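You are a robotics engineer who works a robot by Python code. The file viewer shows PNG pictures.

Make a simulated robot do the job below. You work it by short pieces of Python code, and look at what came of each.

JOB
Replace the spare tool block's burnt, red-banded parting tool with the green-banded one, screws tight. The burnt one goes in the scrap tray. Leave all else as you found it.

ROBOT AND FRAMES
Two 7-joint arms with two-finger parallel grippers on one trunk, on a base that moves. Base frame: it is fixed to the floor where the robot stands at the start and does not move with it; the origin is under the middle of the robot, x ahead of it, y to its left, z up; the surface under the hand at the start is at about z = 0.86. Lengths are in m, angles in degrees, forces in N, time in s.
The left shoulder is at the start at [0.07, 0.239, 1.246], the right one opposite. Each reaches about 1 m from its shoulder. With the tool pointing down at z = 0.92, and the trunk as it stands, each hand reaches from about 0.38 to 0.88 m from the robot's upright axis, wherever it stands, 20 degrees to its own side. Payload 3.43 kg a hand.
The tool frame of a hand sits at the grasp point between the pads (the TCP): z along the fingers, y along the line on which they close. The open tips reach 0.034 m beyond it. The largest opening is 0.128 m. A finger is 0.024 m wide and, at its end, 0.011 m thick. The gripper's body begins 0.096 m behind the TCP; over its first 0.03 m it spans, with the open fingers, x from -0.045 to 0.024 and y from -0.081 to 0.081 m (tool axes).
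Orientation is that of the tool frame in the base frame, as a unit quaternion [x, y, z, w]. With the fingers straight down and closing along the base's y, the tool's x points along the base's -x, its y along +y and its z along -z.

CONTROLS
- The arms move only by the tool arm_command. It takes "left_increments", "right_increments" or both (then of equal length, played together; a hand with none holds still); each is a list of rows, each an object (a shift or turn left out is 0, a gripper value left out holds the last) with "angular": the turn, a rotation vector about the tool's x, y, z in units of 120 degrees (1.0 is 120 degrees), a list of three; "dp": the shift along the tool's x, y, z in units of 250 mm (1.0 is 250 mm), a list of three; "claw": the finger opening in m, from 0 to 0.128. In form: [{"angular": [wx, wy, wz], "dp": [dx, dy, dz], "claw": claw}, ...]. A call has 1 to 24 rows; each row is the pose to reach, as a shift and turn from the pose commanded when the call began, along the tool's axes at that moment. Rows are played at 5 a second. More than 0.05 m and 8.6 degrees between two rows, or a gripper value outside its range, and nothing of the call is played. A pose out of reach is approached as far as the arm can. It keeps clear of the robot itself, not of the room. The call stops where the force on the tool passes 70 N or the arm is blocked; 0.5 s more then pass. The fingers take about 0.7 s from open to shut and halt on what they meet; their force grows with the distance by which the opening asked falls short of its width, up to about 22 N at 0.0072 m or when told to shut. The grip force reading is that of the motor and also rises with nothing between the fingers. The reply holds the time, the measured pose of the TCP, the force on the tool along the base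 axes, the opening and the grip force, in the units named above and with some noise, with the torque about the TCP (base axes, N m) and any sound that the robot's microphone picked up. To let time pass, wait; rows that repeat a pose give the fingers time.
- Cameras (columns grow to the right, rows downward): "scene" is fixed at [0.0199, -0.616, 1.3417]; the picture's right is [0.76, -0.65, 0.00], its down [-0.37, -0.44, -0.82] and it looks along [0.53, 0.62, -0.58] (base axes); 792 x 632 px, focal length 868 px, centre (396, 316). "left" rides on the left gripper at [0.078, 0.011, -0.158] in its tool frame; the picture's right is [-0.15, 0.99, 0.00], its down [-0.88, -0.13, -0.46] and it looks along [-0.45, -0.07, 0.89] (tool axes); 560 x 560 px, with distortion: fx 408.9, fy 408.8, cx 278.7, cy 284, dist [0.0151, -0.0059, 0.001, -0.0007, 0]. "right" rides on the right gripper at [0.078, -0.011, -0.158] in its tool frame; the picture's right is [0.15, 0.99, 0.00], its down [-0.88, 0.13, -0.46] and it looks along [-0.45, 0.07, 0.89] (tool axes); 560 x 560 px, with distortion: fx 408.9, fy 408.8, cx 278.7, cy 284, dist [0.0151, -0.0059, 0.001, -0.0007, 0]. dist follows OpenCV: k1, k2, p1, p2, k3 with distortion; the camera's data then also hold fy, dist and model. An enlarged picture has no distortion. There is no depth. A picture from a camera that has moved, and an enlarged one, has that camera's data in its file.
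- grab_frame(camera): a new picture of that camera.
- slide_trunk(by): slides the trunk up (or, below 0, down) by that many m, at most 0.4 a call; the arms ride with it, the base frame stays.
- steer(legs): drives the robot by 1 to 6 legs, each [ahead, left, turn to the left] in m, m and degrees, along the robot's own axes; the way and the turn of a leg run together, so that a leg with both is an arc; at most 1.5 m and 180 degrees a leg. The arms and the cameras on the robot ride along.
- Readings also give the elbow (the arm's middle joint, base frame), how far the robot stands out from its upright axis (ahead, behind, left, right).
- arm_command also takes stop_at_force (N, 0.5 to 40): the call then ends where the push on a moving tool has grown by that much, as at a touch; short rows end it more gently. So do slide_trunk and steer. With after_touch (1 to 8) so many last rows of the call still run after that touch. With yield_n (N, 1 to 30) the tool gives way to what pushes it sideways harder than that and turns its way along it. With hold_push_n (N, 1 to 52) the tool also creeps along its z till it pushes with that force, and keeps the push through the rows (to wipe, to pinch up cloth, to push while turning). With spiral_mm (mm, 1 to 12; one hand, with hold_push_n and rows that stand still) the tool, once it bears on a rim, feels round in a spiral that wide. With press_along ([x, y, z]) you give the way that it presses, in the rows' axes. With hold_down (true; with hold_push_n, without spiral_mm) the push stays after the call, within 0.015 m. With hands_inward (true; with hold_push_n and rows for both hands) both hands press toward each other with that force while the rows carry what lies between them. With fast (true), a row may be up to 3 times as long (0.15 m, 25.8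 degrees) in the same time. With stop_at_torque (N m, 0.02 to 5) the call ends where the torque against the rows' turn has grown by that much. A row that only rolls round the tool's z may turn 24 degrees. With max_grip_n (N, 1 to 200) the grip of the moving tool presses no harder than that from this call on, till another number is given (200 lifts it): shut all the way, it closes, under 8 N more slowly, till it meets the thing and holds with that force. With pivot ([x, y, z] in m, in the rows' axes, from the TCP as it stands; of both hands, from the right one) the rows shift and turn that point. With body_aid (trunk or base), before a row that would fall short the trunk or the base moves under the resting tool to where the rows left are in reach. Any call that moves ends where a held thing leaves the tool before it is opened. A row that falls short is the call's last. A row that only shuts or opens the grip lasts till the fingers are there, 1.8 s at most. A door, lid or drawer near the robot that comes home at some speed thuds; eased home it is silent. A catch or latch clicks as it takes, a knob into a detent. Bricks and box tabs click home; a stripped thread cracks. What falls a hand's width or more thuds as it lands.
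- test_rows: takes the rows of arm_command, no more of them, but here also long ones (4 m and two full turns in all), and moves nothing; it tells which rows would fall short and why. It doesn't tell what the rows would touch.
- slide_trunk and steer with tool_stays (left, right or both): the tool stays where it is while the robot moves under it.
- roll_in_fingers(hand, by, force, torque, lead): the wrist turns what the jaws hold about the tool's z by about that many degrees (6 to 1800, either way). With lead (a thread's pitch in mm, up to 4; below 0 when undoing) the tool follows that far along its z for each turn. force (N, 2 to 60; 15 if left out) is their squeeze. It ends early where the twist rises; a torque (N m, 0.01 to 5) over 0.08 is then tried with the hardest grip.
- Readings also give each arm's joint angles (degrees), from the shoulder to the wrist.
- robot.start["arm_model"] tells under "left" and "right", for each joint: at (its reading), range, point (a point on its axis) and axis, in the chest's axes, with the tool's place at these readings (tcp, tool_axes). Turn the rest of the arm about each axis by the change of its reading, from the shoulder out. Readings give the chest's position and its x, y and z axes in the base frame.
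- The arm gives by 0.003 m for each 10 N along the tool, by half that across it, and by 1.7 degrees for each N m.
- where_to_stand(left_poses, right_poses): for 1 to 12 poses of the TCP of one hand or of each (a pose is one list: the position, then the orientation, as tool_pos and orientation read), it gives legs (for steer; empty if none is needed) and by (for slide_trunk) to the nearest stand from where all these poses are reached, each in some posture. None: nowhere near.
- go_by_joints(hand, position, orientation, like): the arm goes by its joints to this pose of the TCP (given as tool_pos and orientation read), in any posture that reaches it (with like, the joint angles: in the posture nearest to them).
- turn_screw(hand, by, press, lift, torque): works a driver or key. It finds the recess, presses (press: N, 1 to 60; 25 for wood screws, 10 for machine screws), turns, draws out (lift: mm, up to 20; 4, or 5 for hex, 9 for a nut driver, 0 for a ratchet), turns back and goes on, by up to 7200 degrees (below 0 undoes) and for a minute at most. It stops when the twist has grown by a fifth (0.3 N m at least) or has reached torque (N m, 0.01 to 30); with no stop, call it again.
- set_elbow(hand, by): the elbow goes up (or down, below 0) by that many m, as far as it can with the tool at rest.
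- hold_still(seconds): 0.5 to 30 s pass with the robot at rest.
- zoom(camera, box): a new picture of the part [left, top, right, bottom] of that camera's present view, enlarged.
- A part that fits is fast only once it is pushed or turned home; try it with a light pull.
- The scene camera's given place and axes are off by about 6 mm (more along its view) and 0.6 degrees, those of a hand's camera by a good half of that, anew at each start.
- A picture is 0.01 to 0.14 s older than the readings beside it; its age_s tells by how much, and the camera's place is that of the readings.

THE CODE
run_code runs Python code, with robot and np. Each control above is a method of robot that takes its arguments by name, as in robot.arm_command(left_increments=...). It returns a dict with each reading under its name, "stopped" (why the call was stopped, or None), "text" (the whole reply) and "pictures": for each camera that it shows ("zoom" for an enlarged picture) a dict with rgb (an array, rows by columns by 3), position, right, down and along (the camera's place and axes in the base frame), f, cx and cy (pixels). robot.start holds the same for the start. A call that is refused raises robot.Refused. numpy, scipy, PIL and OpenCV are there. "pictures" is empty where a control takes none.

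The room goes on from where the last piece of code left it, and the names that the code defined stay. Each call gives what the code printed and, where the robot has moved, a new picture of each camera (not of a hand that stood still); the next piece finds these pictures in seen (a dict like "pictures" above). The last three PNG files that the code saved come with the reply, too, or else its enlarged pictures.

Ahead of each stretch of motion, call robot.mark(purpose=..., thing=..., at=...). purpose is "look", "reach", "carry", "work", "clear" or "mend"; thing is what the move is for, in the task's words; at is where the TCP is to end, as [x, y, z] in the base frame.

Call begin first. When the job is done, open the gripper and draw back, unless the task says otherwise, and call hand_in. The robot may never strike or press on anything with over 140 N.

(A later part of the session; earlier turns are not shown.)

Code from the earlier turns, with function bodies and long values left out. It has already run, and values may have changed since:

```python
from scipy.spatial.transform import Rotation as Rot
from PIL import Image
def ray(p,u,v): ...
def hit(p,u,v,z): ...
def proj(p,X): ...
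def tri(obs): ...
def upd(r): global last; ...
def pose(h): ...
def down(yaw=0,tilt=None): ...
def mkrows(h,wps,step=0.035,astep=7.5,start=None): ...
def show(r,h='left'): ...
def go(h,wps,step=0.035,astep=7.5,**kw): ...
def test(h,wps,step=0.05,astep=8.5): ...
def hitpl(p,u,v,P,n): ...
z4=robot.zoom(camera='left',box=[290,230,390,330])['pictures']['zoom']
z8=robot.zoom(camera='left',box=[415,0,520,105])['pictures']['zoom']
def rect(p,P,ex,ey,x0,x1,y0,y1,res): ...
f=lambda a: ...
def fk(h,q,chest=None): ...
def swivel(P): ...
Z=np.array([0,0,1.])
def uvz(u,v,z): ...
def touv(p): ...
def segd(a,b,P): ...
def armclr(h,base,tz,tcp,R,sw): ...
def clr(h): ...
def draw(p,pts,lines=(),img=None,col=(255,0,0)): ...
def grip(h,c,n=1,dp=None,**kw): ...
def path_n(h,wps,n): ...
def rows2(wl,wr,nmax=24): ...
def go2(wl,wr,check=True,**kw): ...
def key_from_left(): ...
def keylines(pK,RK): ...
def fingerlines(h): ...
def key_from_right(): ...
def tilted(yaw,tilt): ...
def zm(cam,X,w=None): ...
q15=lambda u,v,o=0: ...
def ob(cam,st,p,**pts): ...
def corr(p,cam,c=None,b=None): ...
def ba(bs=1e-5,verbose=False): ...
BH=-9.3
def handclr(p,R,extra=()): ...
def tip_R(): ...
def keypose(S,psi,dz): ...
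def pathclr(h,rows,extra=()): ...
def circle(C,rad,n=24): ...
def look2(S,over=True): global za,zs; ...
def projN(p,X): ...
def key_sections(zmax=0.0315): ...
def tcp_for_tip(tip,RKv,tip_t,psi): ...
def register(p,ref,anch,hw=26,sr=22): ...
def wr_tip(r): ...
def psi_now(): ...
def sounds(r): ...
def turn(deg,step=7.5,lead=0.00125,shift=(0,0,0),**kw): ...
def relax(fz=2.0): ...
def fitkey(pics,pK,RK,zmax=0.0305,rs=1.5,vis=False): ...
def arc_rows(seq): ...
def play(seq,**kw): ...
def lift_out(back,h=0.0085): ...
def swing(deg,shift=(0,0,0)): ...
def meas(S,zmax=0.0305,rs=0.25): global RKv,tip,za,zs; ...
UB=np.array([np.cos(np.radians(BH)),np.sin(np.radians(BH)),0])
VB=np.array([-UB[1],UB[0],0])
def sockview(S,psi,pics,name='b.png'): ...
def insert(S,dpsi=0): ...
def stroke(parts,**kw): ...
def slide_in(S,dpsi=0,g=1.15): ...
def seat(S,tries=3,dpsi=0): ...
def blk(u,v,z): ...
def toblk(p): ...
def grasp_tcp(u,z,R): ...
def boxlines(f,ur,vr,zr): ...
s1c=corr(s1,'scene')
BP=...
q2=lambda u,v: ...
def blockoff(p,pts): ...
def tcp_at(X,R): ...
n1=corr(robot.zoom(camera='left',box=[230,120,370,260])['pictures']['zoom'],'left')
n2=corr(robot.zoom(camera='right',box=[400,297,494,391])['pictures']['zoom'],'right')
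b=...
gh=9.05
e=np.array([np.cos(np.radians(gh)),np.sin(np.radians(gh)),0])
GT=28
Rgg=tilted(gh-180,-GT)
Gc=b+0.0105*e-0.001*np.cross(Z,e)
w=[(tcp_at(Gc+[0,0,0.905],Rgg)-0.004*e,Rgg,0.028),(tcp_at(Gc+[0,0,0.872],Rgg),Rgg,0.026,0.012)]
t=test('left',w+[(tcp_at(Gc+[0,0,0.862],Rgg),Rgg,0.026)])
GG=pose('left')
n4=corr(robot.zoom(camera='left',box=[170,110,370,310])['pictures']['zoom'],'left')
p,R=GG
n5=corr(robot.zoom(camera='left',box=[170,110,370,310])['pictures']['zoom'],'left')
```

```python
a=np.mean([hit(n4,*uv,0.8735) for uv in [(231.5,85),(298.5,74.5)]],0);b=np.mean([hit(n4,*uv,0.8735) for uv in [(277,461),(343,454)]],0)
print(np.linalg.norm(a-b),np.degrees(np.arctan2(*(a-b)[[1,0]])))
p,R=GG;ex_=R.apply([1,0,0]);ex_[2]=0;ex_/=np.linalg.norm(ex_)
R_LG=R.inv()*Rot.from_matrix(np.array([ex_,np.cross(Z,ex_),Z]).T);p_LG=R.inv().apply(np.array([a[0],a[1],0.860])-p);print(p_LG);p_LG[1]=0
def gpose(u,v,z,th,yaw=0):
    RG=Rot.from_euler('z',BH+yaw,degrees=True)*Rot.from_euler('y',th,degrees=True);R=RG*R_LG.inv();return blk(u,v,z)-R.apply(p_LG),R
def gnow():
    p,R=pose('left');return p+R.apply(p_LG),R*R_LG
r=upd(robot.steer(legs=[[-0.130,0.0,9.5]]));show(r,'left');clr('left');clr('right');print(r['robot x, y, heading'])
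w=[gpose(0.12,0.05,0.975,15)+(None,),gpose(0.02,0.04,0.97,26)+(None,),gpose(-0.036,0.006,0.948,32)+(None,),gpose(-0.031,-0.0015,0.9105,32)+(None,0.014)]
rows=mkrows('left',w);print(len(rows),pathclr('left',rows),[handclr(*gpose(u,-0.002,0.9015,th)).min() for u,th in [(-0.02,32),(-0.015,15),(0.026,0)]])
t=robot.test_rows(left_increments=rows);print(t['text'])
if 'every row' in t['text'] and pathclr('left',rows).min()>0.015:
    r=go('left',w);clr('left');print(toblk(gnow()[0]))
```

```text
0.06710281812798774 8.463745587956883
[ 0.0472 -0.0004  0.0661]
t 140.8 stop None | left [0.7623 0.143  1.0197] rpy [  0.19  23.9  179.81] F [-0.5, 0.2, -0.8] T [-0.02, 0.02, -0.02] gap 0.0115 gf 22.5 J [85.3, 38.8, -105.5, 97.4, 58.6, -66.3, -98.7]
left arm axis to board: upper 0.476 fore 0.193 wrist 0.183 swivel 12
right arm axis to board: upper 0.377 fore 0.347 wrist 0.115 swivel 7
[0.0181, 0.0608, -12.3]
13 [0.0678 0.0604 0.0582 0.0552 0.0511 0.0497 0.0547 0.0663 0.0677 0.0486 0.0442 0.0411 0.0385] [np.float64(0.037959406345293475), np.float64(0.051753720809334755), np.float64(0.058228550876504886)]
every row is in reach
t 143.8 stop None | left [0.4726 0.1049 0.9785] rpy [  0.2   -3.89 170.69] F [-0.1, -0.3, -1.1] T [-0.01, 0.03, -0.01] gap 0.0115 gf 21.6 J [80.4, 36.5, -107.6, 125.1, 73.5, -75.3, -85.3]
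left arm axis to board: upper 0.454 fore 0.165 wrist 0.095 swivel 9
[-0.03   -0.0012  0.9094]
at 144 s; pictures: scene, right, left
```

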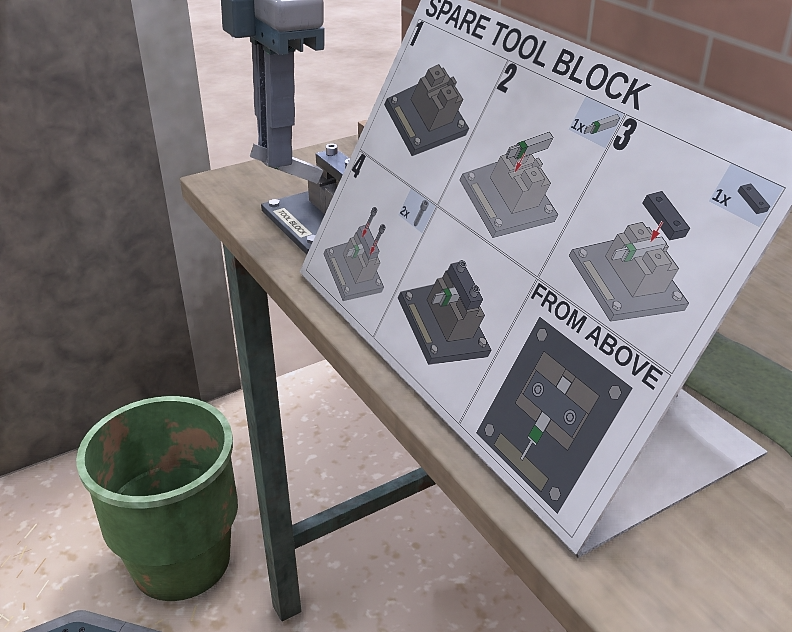

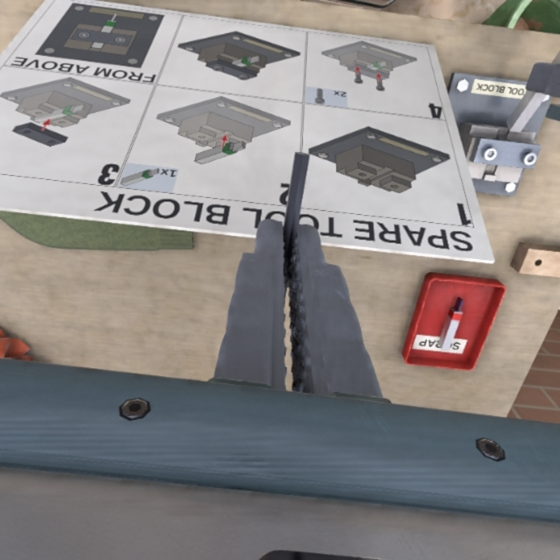

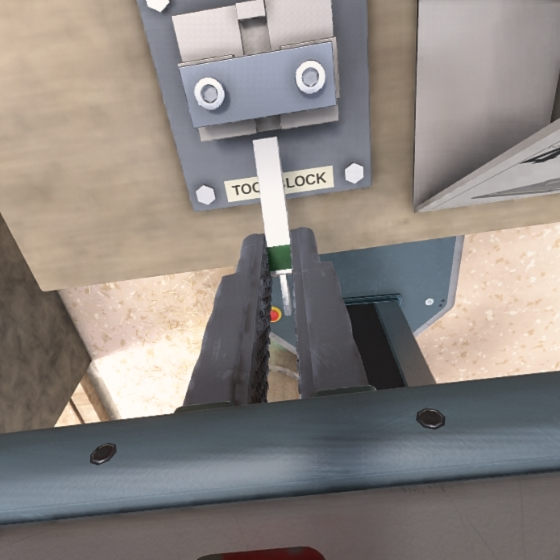

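```python
def toollines(pG,RG):
    f=lambda u,v,z:pG+RG.apply([u,v,z]);return boxlines(f,(-0.012,0),(-0.006,0.006),(0,0.016))
SLOT=[(blk(-0.0248,v,z),blk(-0.014,v,z)) for v in (-0.0065,0.0065) for z in (0.9015,0.9057)]+[(blk(-0.0248,-0.0065,0.9015),blk(-0.0248,0.0065,0.9015))]+[(blk(-0.0248,s*0.0065,0.9057),blk(-0.0248,s*0.037,0.9057)) for s in (1,-1)]
def lookg(w=180,c=(0,0,0.91)):
    global ga,gb
    ga=corr(zm('left',blk(*c),w=w),'left');gb=corr(robot.zoom(camera='scene',box=[265,130,365,210])['pictures']['zoom'],'scene')
    Image.fromarray(ga['rgb']).resize((1120,1120),Image.BICUBIC).save('a.png')
    g=(255*(gb['rgb']/255.)**0.7).astype('u1')
    Image.fromarray(np.hstack([g,draw(gb,[],toollines(*gnow())+SLOT,img=g.copy())])).save('b.png')
lookg()
```

```text
at 144 s; pictures: a.png, b.png
```

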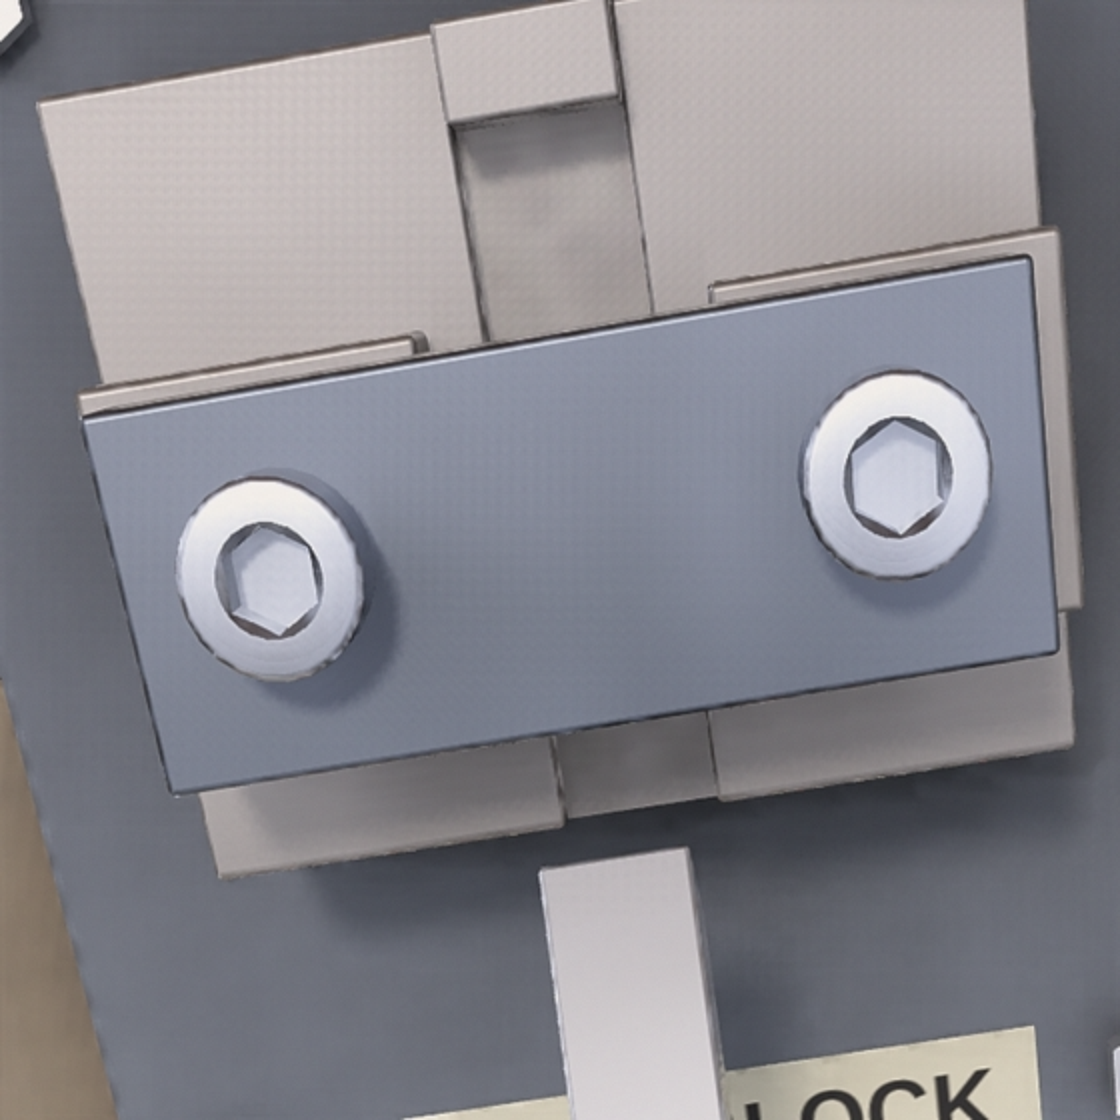

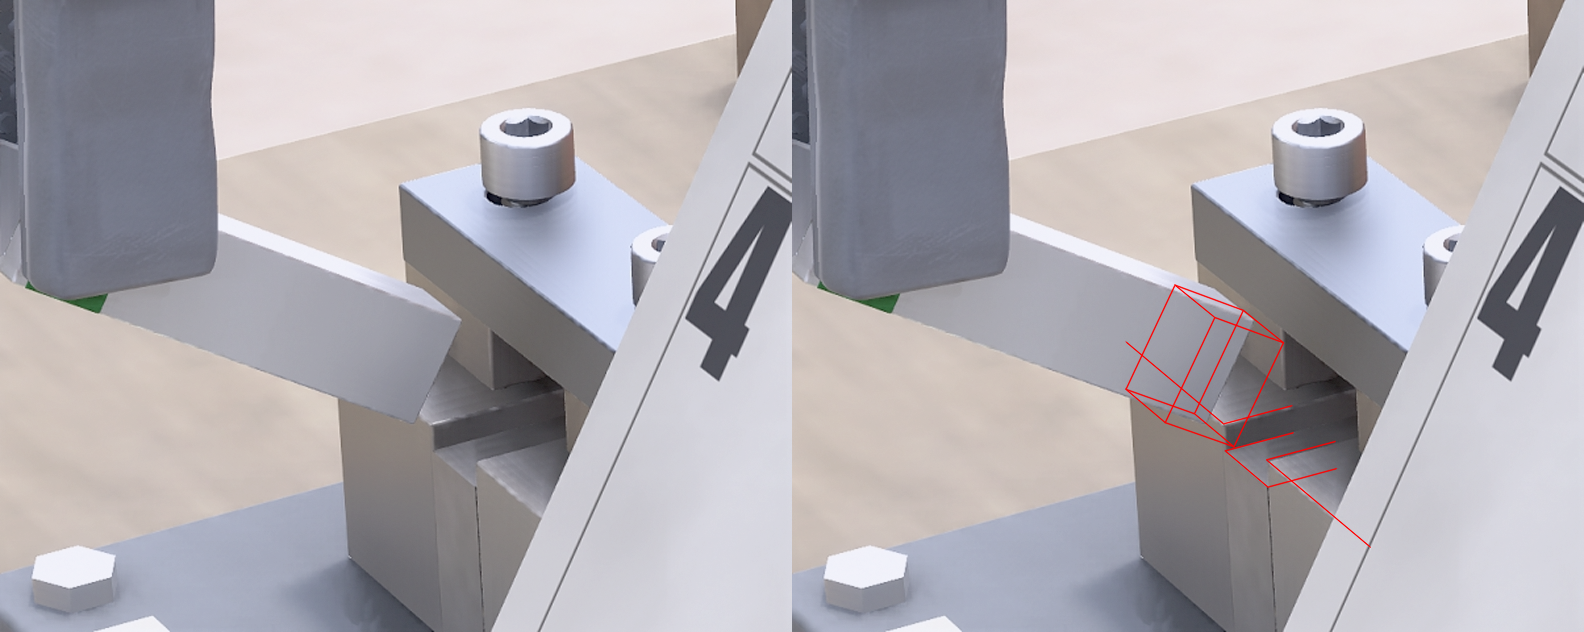

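```python
BP.update(sL=(-0.0248,0.0065,0.9057),sR=(-0.0248,-0.0065,0.9057))
def regblock(p,pts):
    x=blockoff(p,pts);D=Rot.from_rotvec([0,0,-x[3]]);c=blk(0,0,0.91);q=dict(p)
    q['position']=c+D.apply(p['position']-x[:3]-c)
    for k in ('right','down','along'): q[k]=D.apply(p[k])
    return q,x
gr,x=regblock(ga,dict(SL=q2(269,580),SR=q2(899,475),FL=q2(218,879),FR=q2(1074,748),BL=q2(37,102),sL=q2(565,827),sR=q2(719,802)))
X,e_=tri([(gr,*q2(688,848)),(gb,461,320)]);print('top rear right',toblk(X),e_)
Xl=hit(gr,*q2(539,869),X[2]);print('top rear left',toblk(Xl))
vR=toblk(X)[1]
for uv in [(417,422),(100,313),(218,232)]: print(toblk(hitpl(gb,*uv,blk(0,vR,0.9),VB)))
pG,RG=gnow();print('model',toblk(pG+RG.apply([0,-0.006,0.016])),(Rot.from_euler('z',-BH,degrees=True)*RG).as_euler('xyz',degrees=True))
for n,uv in dict(FL=(172,795),FR=(1059,653),BL=(84,419),BR=(1031,257)).items(): print('clamp',n,toblk(hit(gr,*q2(*uv),0.9287)))
print('clamp FL scene',toblk(hit(gb,399,186,0.9287)))
for c,cs in [((269,580),[(260,522),(283,638)]),((899,475),[(895,418),(902,536)])]:
    A,B=[hit(gr,*q2(*uv),0.9382) for uv in cs];d=A-B;print('socket psi',np.degrees(np.arctan2(d@VB,d@UB)))
```

```text
block offset uvz mm [-0.3152 -0.8346 -1.1107] yaw 0.01 res [ 0.9  0.8  0.1  2.2 -0.7 -0.3  0.8 -1.2 -1.  -0.4  0.6 -1.3 -0.9 -0.5 -0.6]
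top rear right [-0.0244 -0.0039  0.9256] [2.052044003177082e-05, 2.0520440031911228e-05]
top rear left [-0.0242  0.0079  0.9256]
[-0.032  -0.0039  0.9121]
[-0.0775 -0.0039  0.94  ]
[-0.0596 -0.0039  0.9473]
model [-0.0216 -0.0072  0.923 ] [-0.2092 31.8808 -0.104 ]
clamp FL [-0.0142  0.0343  0.9287]
clamp FR [-0.014  -0.0333  0.9287]
clamp BL [0.0114 0.0342 0.9287]
clamp BR [ 0.0116 -0.0332  0.9287]
clamp FL scene [-0.0148  0.0334  0.9287]
socket psi -0.7713579451574238
socket psi -2.166159941713591
at 144 s; pictures: none, as the robot has not moved
```

```python
def grel(seq,piv=(0,0,0),**kw):
    """seq of (du,dv,dz,dtheta) of a point of the parting tool, block axes"""
    p,R=pose('left');pG,RG=gnow();c=pG+RG.apply(piv);rows=[]
    for du,dv,dz,dth in seq:
        D=Rot.from_rotvec(VB*np.radians(dth));q=c+D.apply(p-c)+du*UB+dv*VB+dz*Z
        rows.append({'dp':(R.inv().apply(q-p)/0.25).tolist(),'angular':((R.inv()*D*R).as_rotvec(degrees=True)/120).tolist()})
    r=upd(robot.arm_command(left_increments=rows,**kw));pG,RG=gnow();F=np.array(r['left_wrist_force']);T=np.array(r['left_wrist_torque'])
    print('t',r['time_s'],'G',toblk(pG),(Rot.from_euler('z',-BH,degrees=True)*RG).as_euler('xyz',degrees=True).round(2),'Fuvz',np.array([F@UB,F@VB,F[2]]).round(1),'T',np.array([T@UB,T@VB,T[2]]).round(2),'gap',r['left_finger_gap'],(r['stopped'] or '')[:80],sounds(r));return r
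robot.mark(purpose='work',thing='green-banded parting tool into the slot',at=gpose(0.0255,0,0.9015,0)[0].tolist())
d=np.array([0.0080,-0.0020,-0.0048,0])
r=grel([d*k for k in (0.3,0.6,0.85,1.0)],stop_at_force=4)
lookg()
```

```text
t 145.1 G [-0.0248 -0.0032  0.9049] [-0.19 31.77  0.13] Fuvz [ 0.4 -0.4 -0.6] T [0.04 0.03 0.01] gap 0.0115  []
at 145 s; pictures: scene, left, a.png, b.png
```

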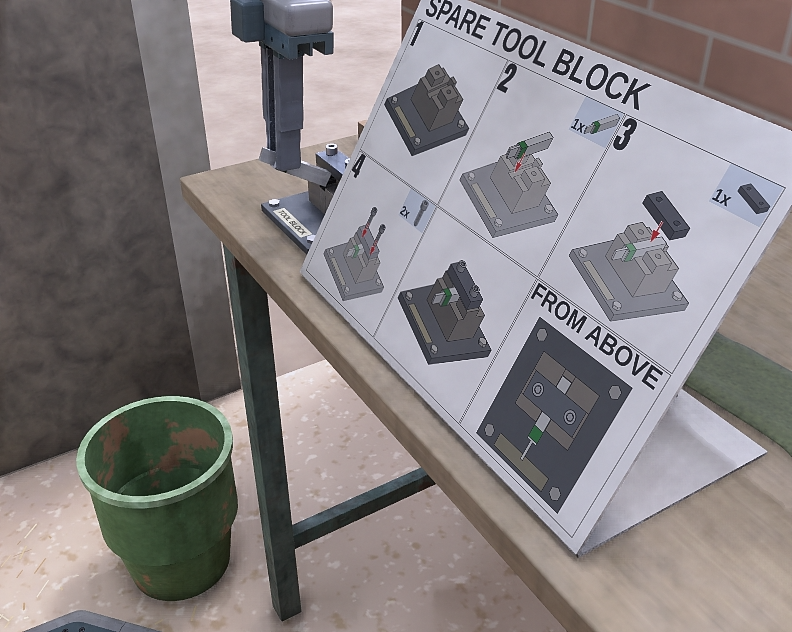

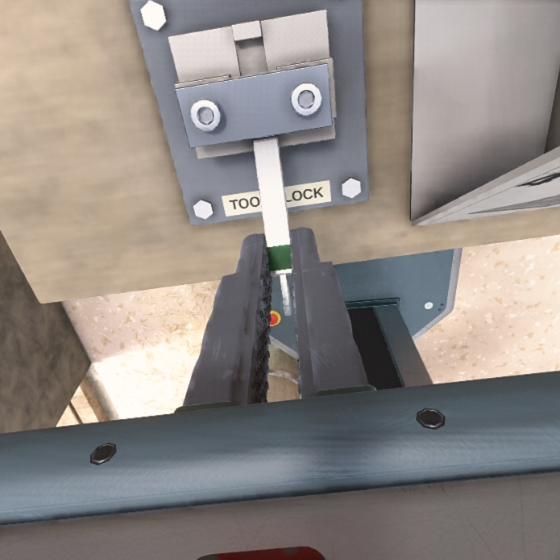

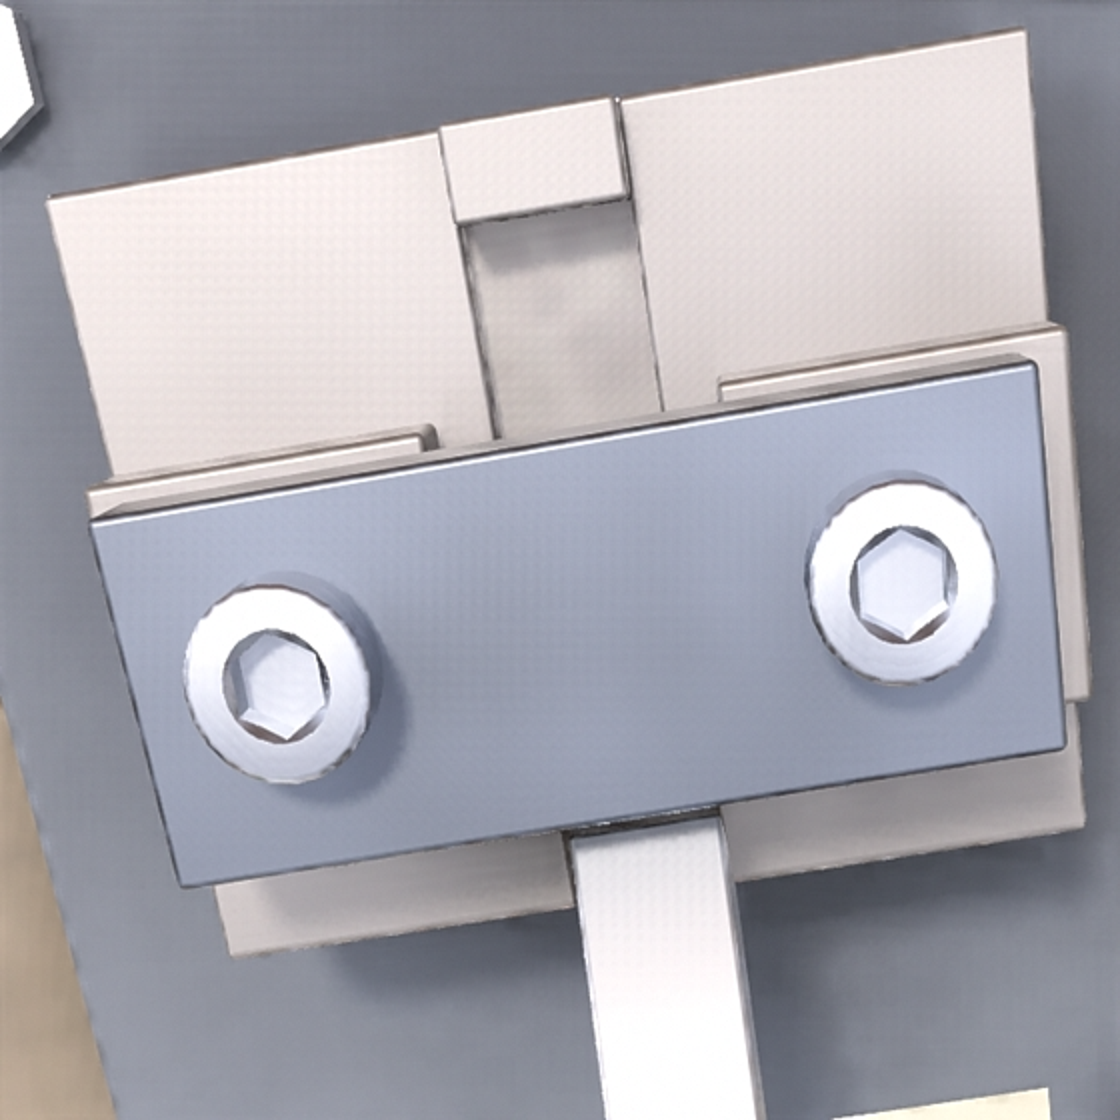

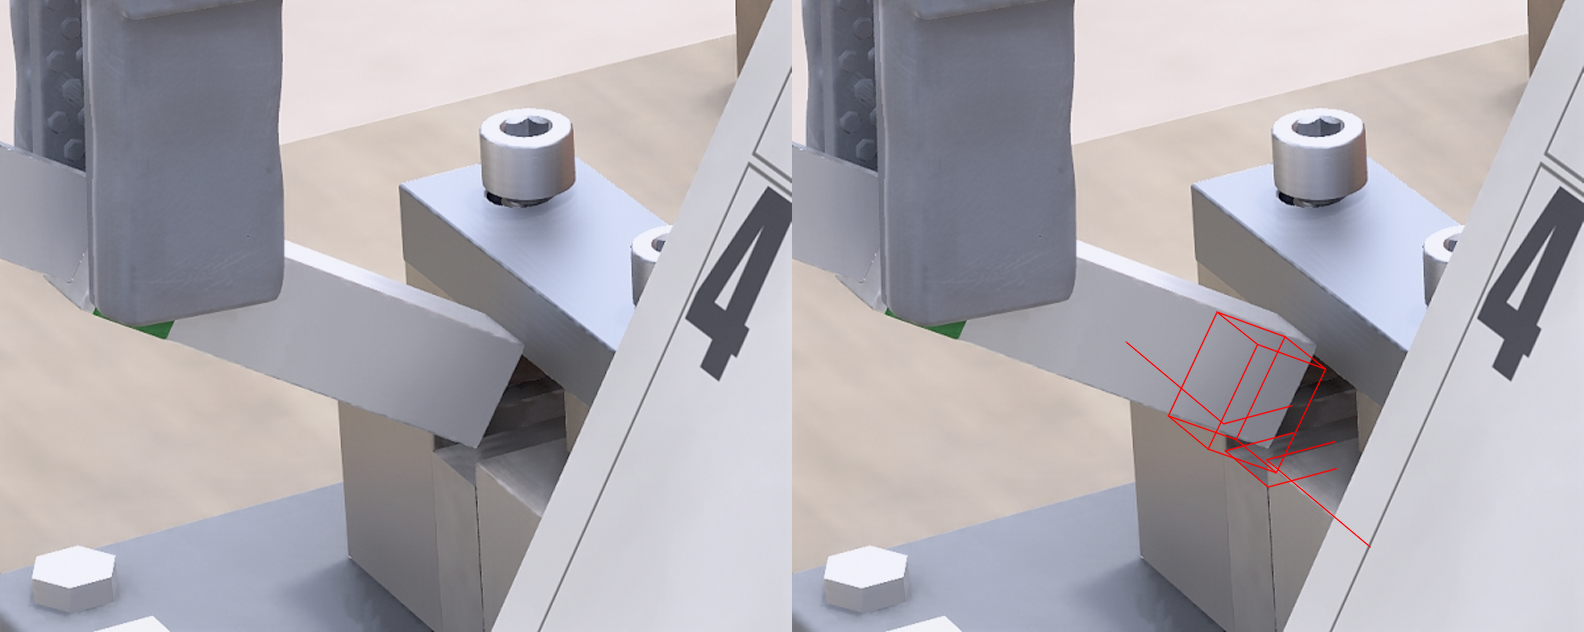

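```python
gr,x=regblock(ga,dict(SL=q2(277,685),SR=q2(904,583),FL=q2(229,957),FR=q2(1085,827),BL=q2(47,198),BR=q2(1026,30),sL=q2(573,906)))
X,e_=tri([(gr,*q2(721,816)),(gb,524,346)]);print('top rear right',toblk(X),e_)
Xl=hit(gr,*q2(571,838),X[2]);print('top rear left',toblk(Xl))
vR=toblk(X)[1]
print(toblk(hitpl(gb,477,449,blk(0,vR,0.9),VB)))
print('slot edges',[toblk(hit(gr,*q2(*uv),0.9057))[1].round(5) for uv in [(573,906),(562,835),(493,438),(663,410),(634,200),(459,228)]])
```

```text
block offset uvz mm [-0.6126 -1.4266 -2.5288] yaw -0.16 res [ 0.4  0.6 -0.4  1.6 -0.5 -0.5 -0.6 -0.5 -1.4  0.   0.9 -0.2  1.7 -1.4 -1.3]
top rear right [-0.0165 -0.0071  0.921 ] [4.3847025413983295e-06, 4.384702541495769e-06]
top rear left [-0.0165  0.0049  0.921 ]
[-0.0246 -0.0071  0.9074]
slot edges [np.float64(0.00683), np.float64(0.00672), np.float64(0.00678), np.float64(-0.00671), np.float64(-0.00676), np.float64(0.00662)]
at 145 s; pictures: none, as the robot has not moved
```

```python
seq=[(0.0003,0.0012,-0.0003,0),(0.0003,0.0012,-0.0008,0)]+[(0.0003+0.0008*k/7,0.0012,-0.0008-0.0055*k/7,0) for k in range(1,8)]
r=grel(seq,stop_at_force=3)
lookg()
```

```text
t 147.4 G [-0.0215 -0.0009  0.8993] [-0.18 31.65  0.14] Fuvz [-0.9 -0.2  0.9] T [-0.02 -0.04 -0.01] gap 0.0115  []
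at 147 s; pictures: scene, left, a.png, b.png
```

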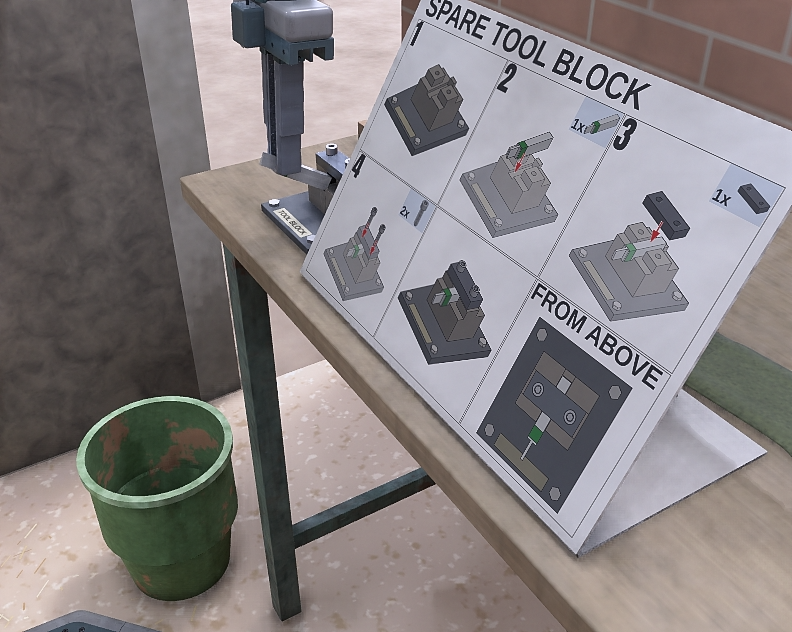

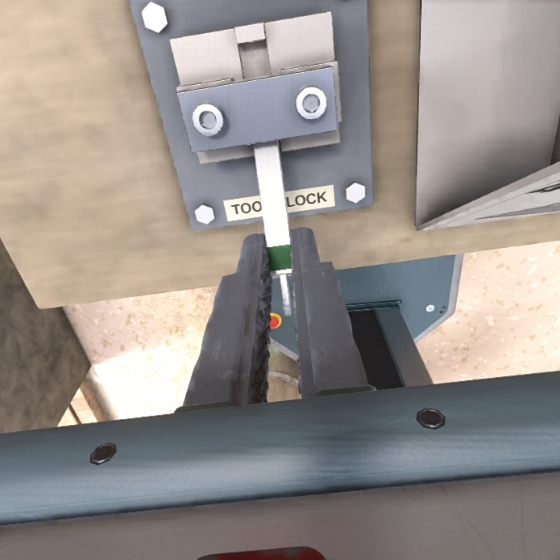

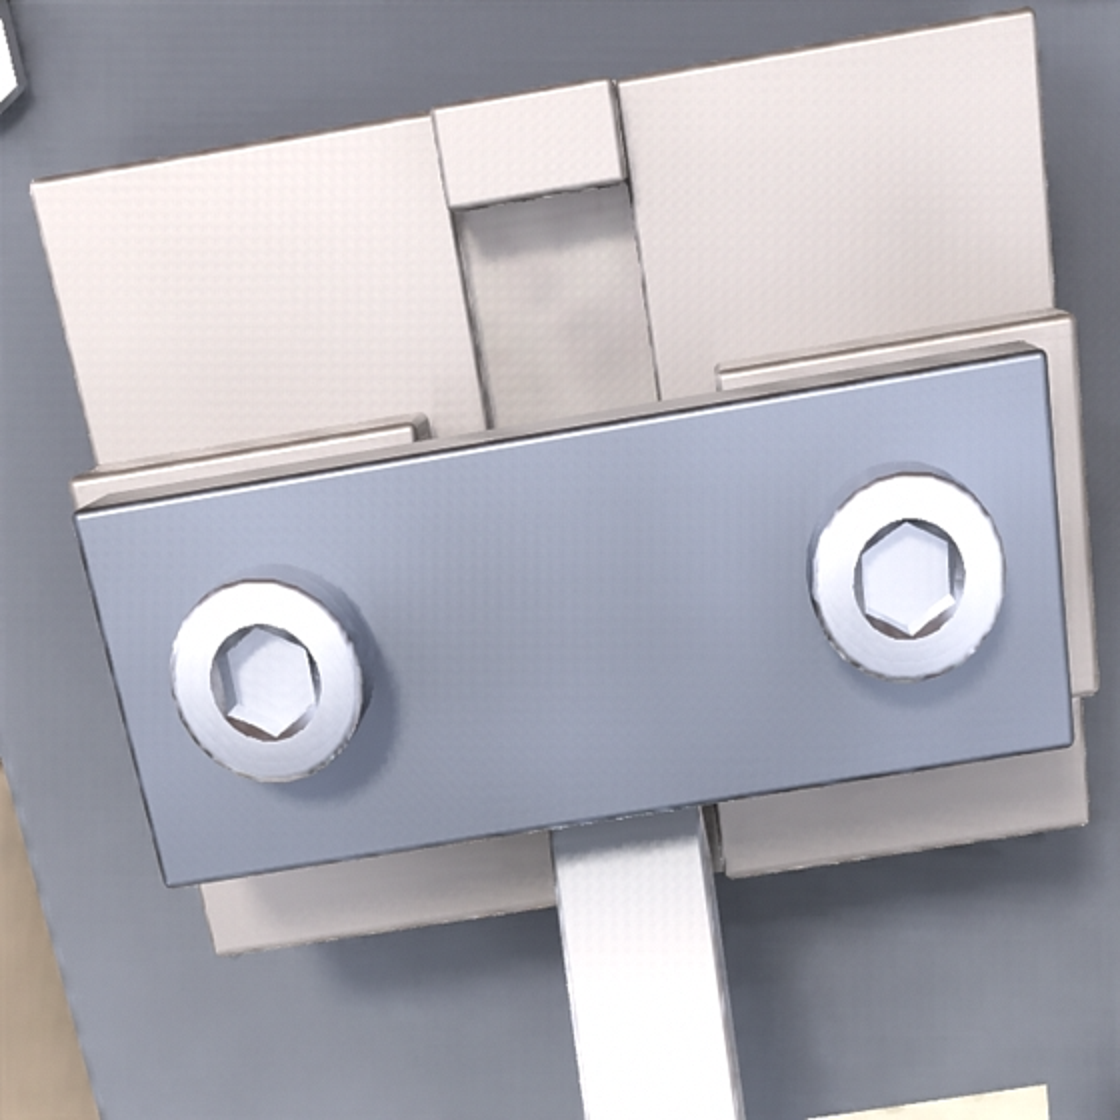

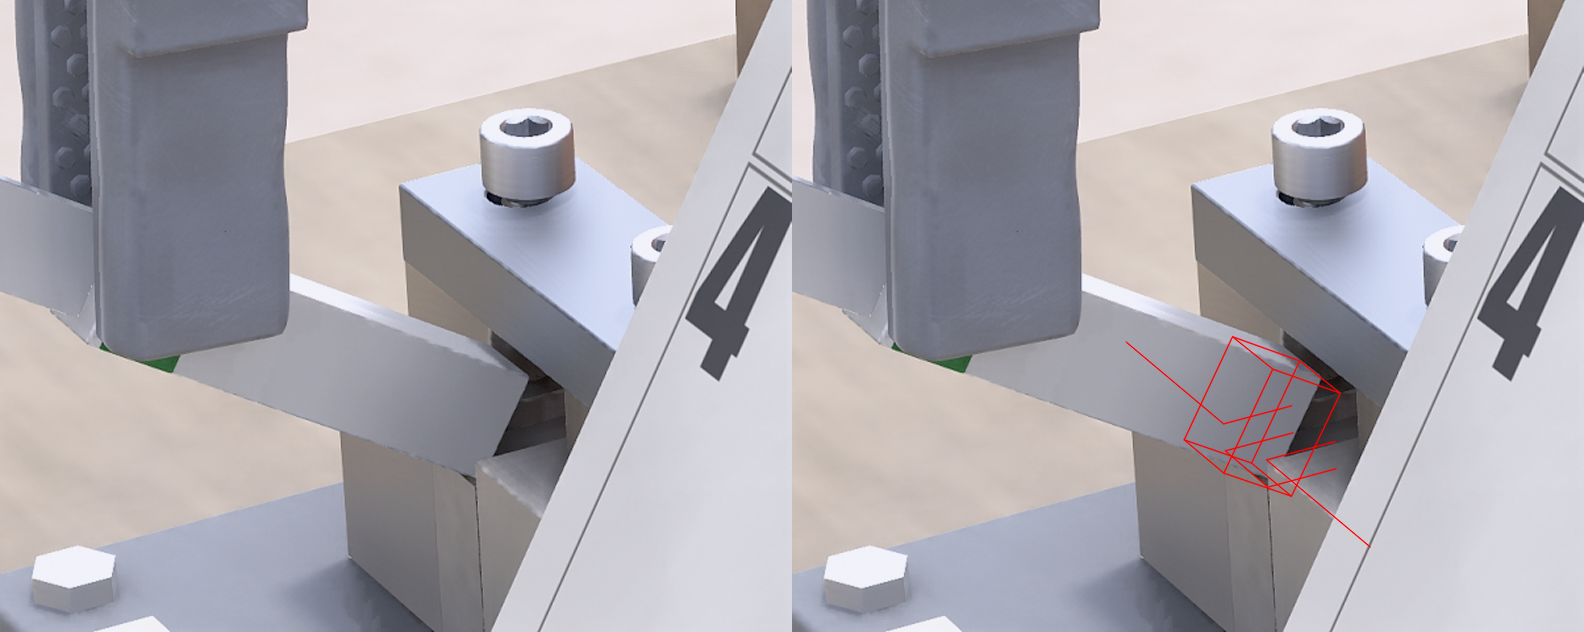

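```python
Xt=toblk(hitpl(gb,528,380,blk(0,-0.0056,0.9),VB));print(Xt)
du=-0.0095-Xt[0]
r=grel([(du*k/5,-0.0002*k/5,0,0) for k in range(1,6)],stop_at_force=6)
def lookg2(w=180,c=(0,0,0.91)):
    global ga,gb
    ga=corr(zm('left',blk(*c),w=w),'left');gb=corr(robot.zoom(camera='scene',box=[265,130,365,210])['pictures']['zoom'],'scene')
    g=(255*(gb['rgb']/255.)**0.7).astype('u1');L=np.zeros((632,560,3),'u1');L[:560]=ga['rgb']
    Image.fromarray(np.hstack([g,L])).save('a.png')
lookg2()
```

```text
[-0.0154 -0.0056  0.915 ]
t 148.8 G [-0.0167 -0.0014  0.9003] [-0.19 31.77  0.13] Fuvz [-2.4  0.2  2.8] T [ 0.01 -0.02  0.  ] gap 0.0115  []
at 149 s; pictures: scene, left, a.png
```

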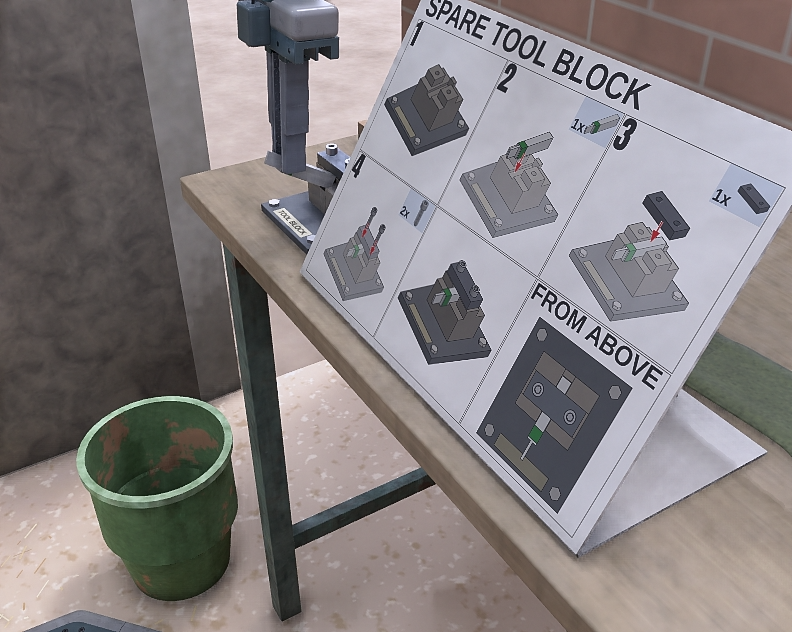

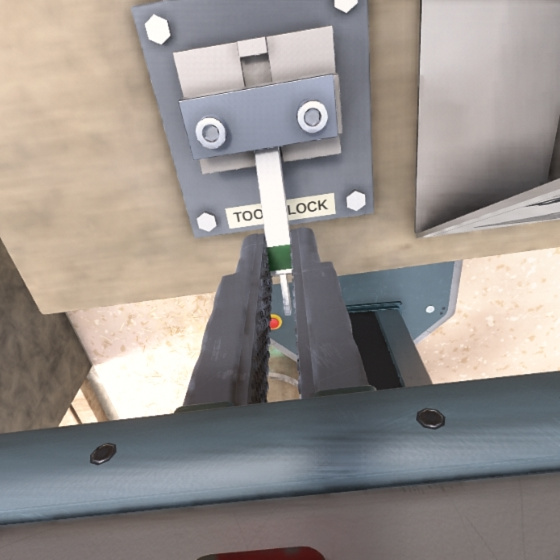

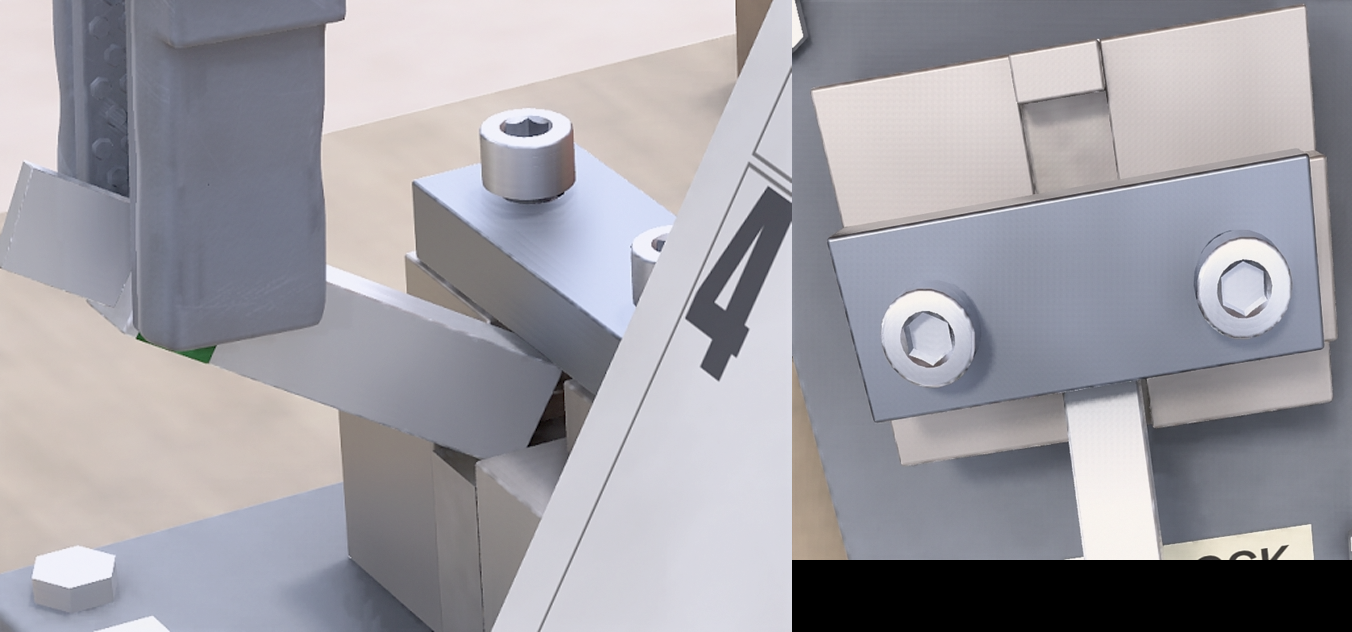

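```python
def level(th0,th1,adv,dz=0,n=5):
    seq=[]
    for k in range(1,n+1):
        th=th0+(th1-th0)*k/n;seq.append((0.016*(np.sin(np.radians(th0))-np.sin(np.radians(th)))+adv*k/n,0,dz*k/n,th-th0))
    return grel(seq,piv=(-0.001,0,0),stop_at_force=7)
r=level(31.7,16,0.0010)
lookg2()
```

```text
t 150.6 G [-0.0113 -0.0011  0.8999] [-0.06 16.11  0.05] Fuvz [0.  0.6 1.3] T [ 0.03 -0.13  0.01] gap 0.0115  []
at 151 s; pictures: scene, left, a.png
```

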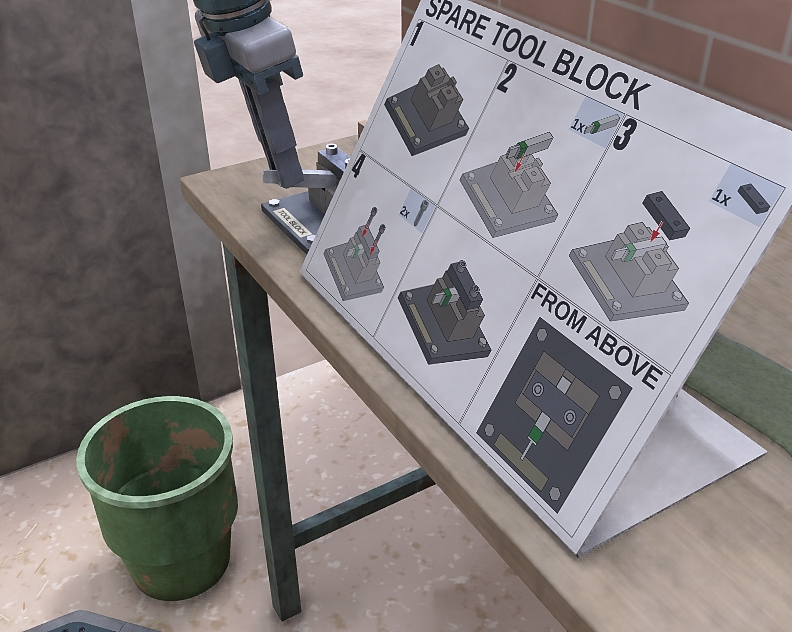

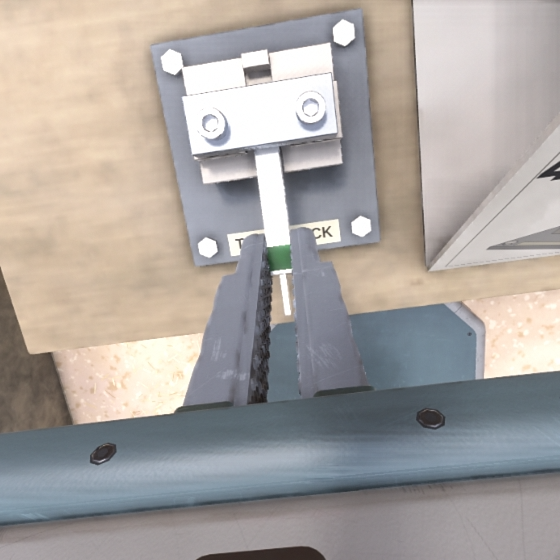

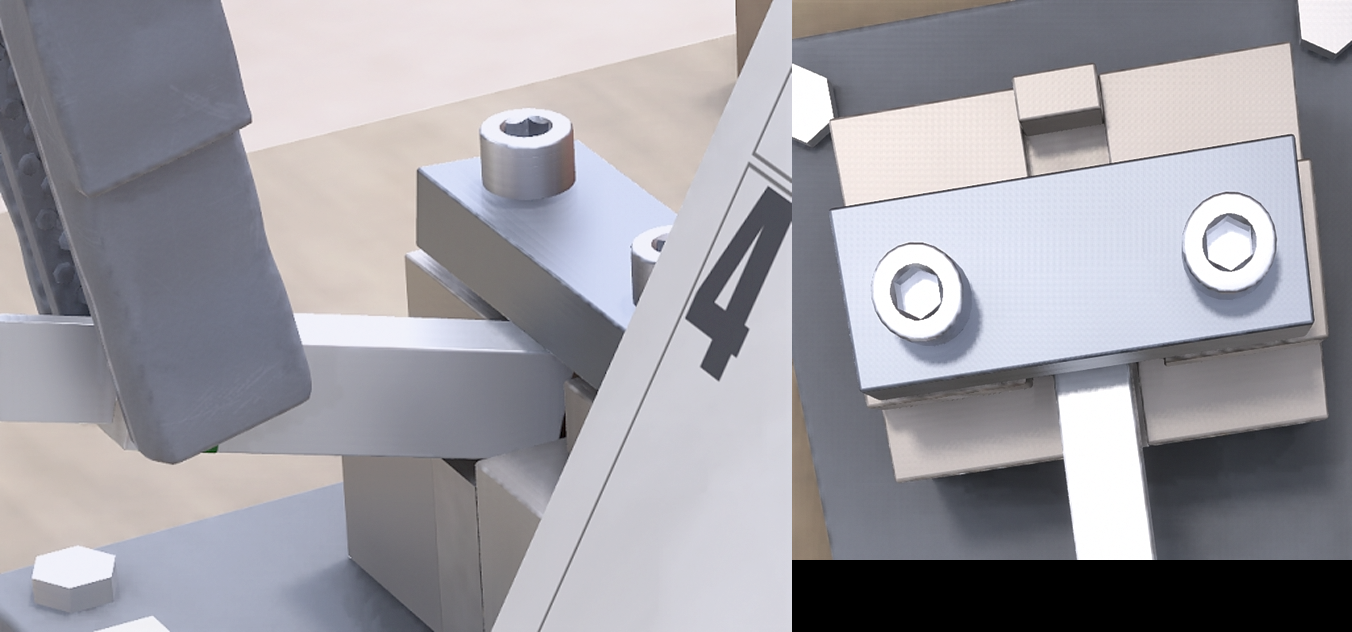

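```python
r=level(16.1,0.6,0.0008)
if not r['stopped']:
    F=np.array(r['left_wrist_force']);dz=np.clip((F[2]-0.0)*0.0002,-0.0004,0.0008);dv=np.clip((F@VB)*0.0002,-0.0005,0.0005)
    r=grel([(0.003*k,dv,dz,-0.3) for k in range(1,9)],stop_at_force=7)
lookg2()
```

```text
t 152.2 G [-0.0051 -0.0005  0.9007] [-0.04  0.36 -0.04] Fuvz [0.1 0.1 1.7] T [ 0.02 -0.15 -0.01] gap 0.0115  []
t 154.4 G [ 0.0182 -0.0018  0.8993] [0.14 0.48 0.13] Fuvz [-1.6  0.1 -0.5] T [ 0.02  0.   -0.03] gap 0.0115  []
at 154 s; pictures: scene, left, a.png
```

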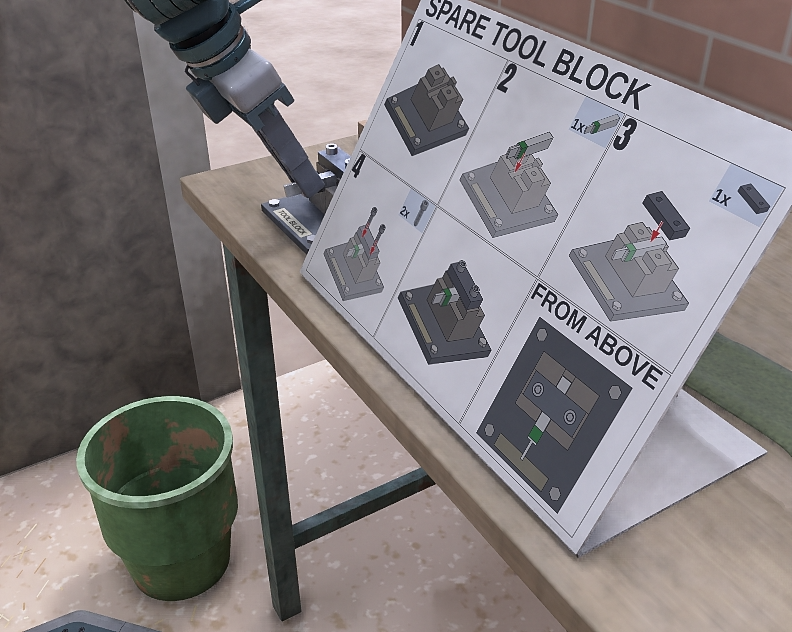

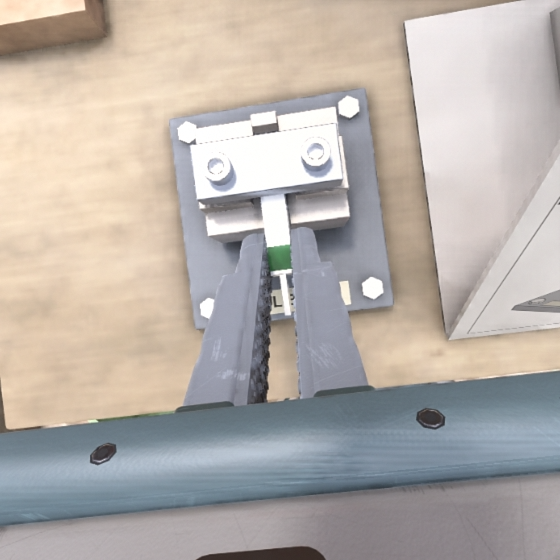

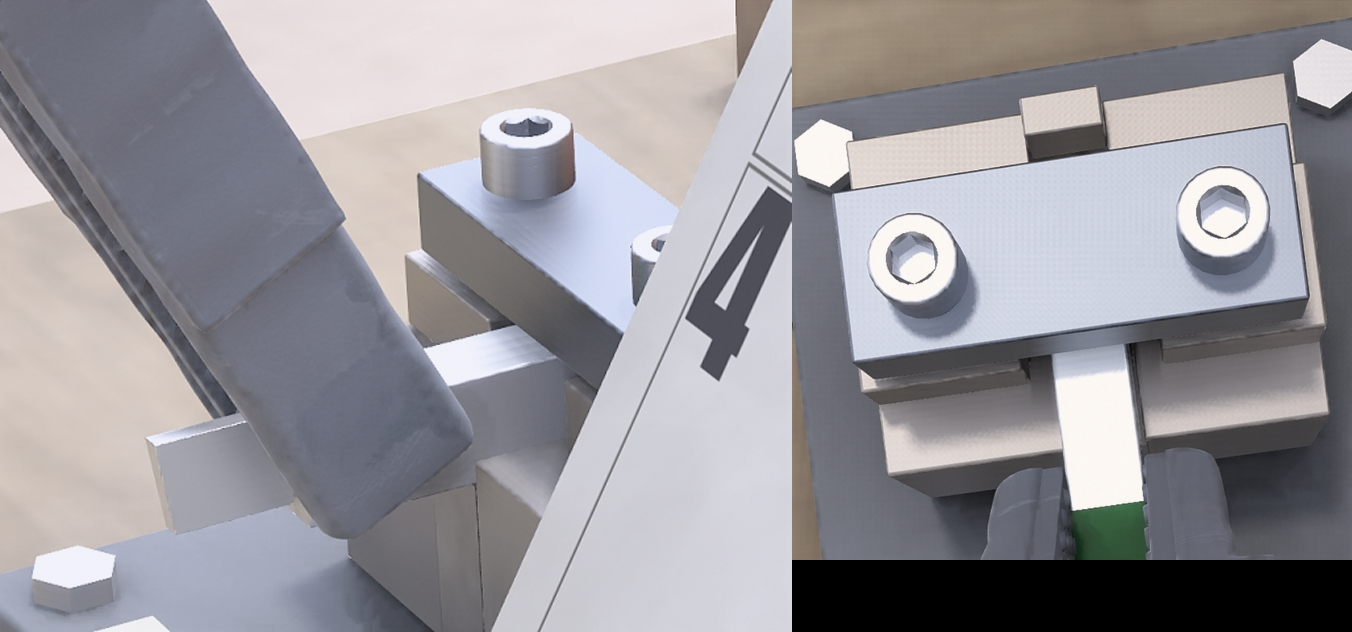

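```python
Xb=toblk(hitpl(gb,157,446,blk(0,-0.0015,0.9),VB));print(Xb)
rem=-0.0612-Xb[0];print(rem)
us=[rem*0.35,rem*0.65]+list(np.arange(rem*0.65+0.0008,rem+0.0032,0.0008))
r=grel([(u,0,-0.0002,-0.2) for u in us],stop_at_force=4)
lookg2()
```

```text
[-0.0699 -0.0015  0.9174]
0.008698986296140167
t 155.7 G [ 0.0238 -0.0018  0.9007] [-0.04  0.36 -0.04] Fuvz [ 0.1 -0.9  0. ] T [0. 0. 0.] gap 0.0115 stopped in row 4 (left hand): the force on the tool changed by as much as was as []
at 156 s; pictures: scene, left, a.png
```

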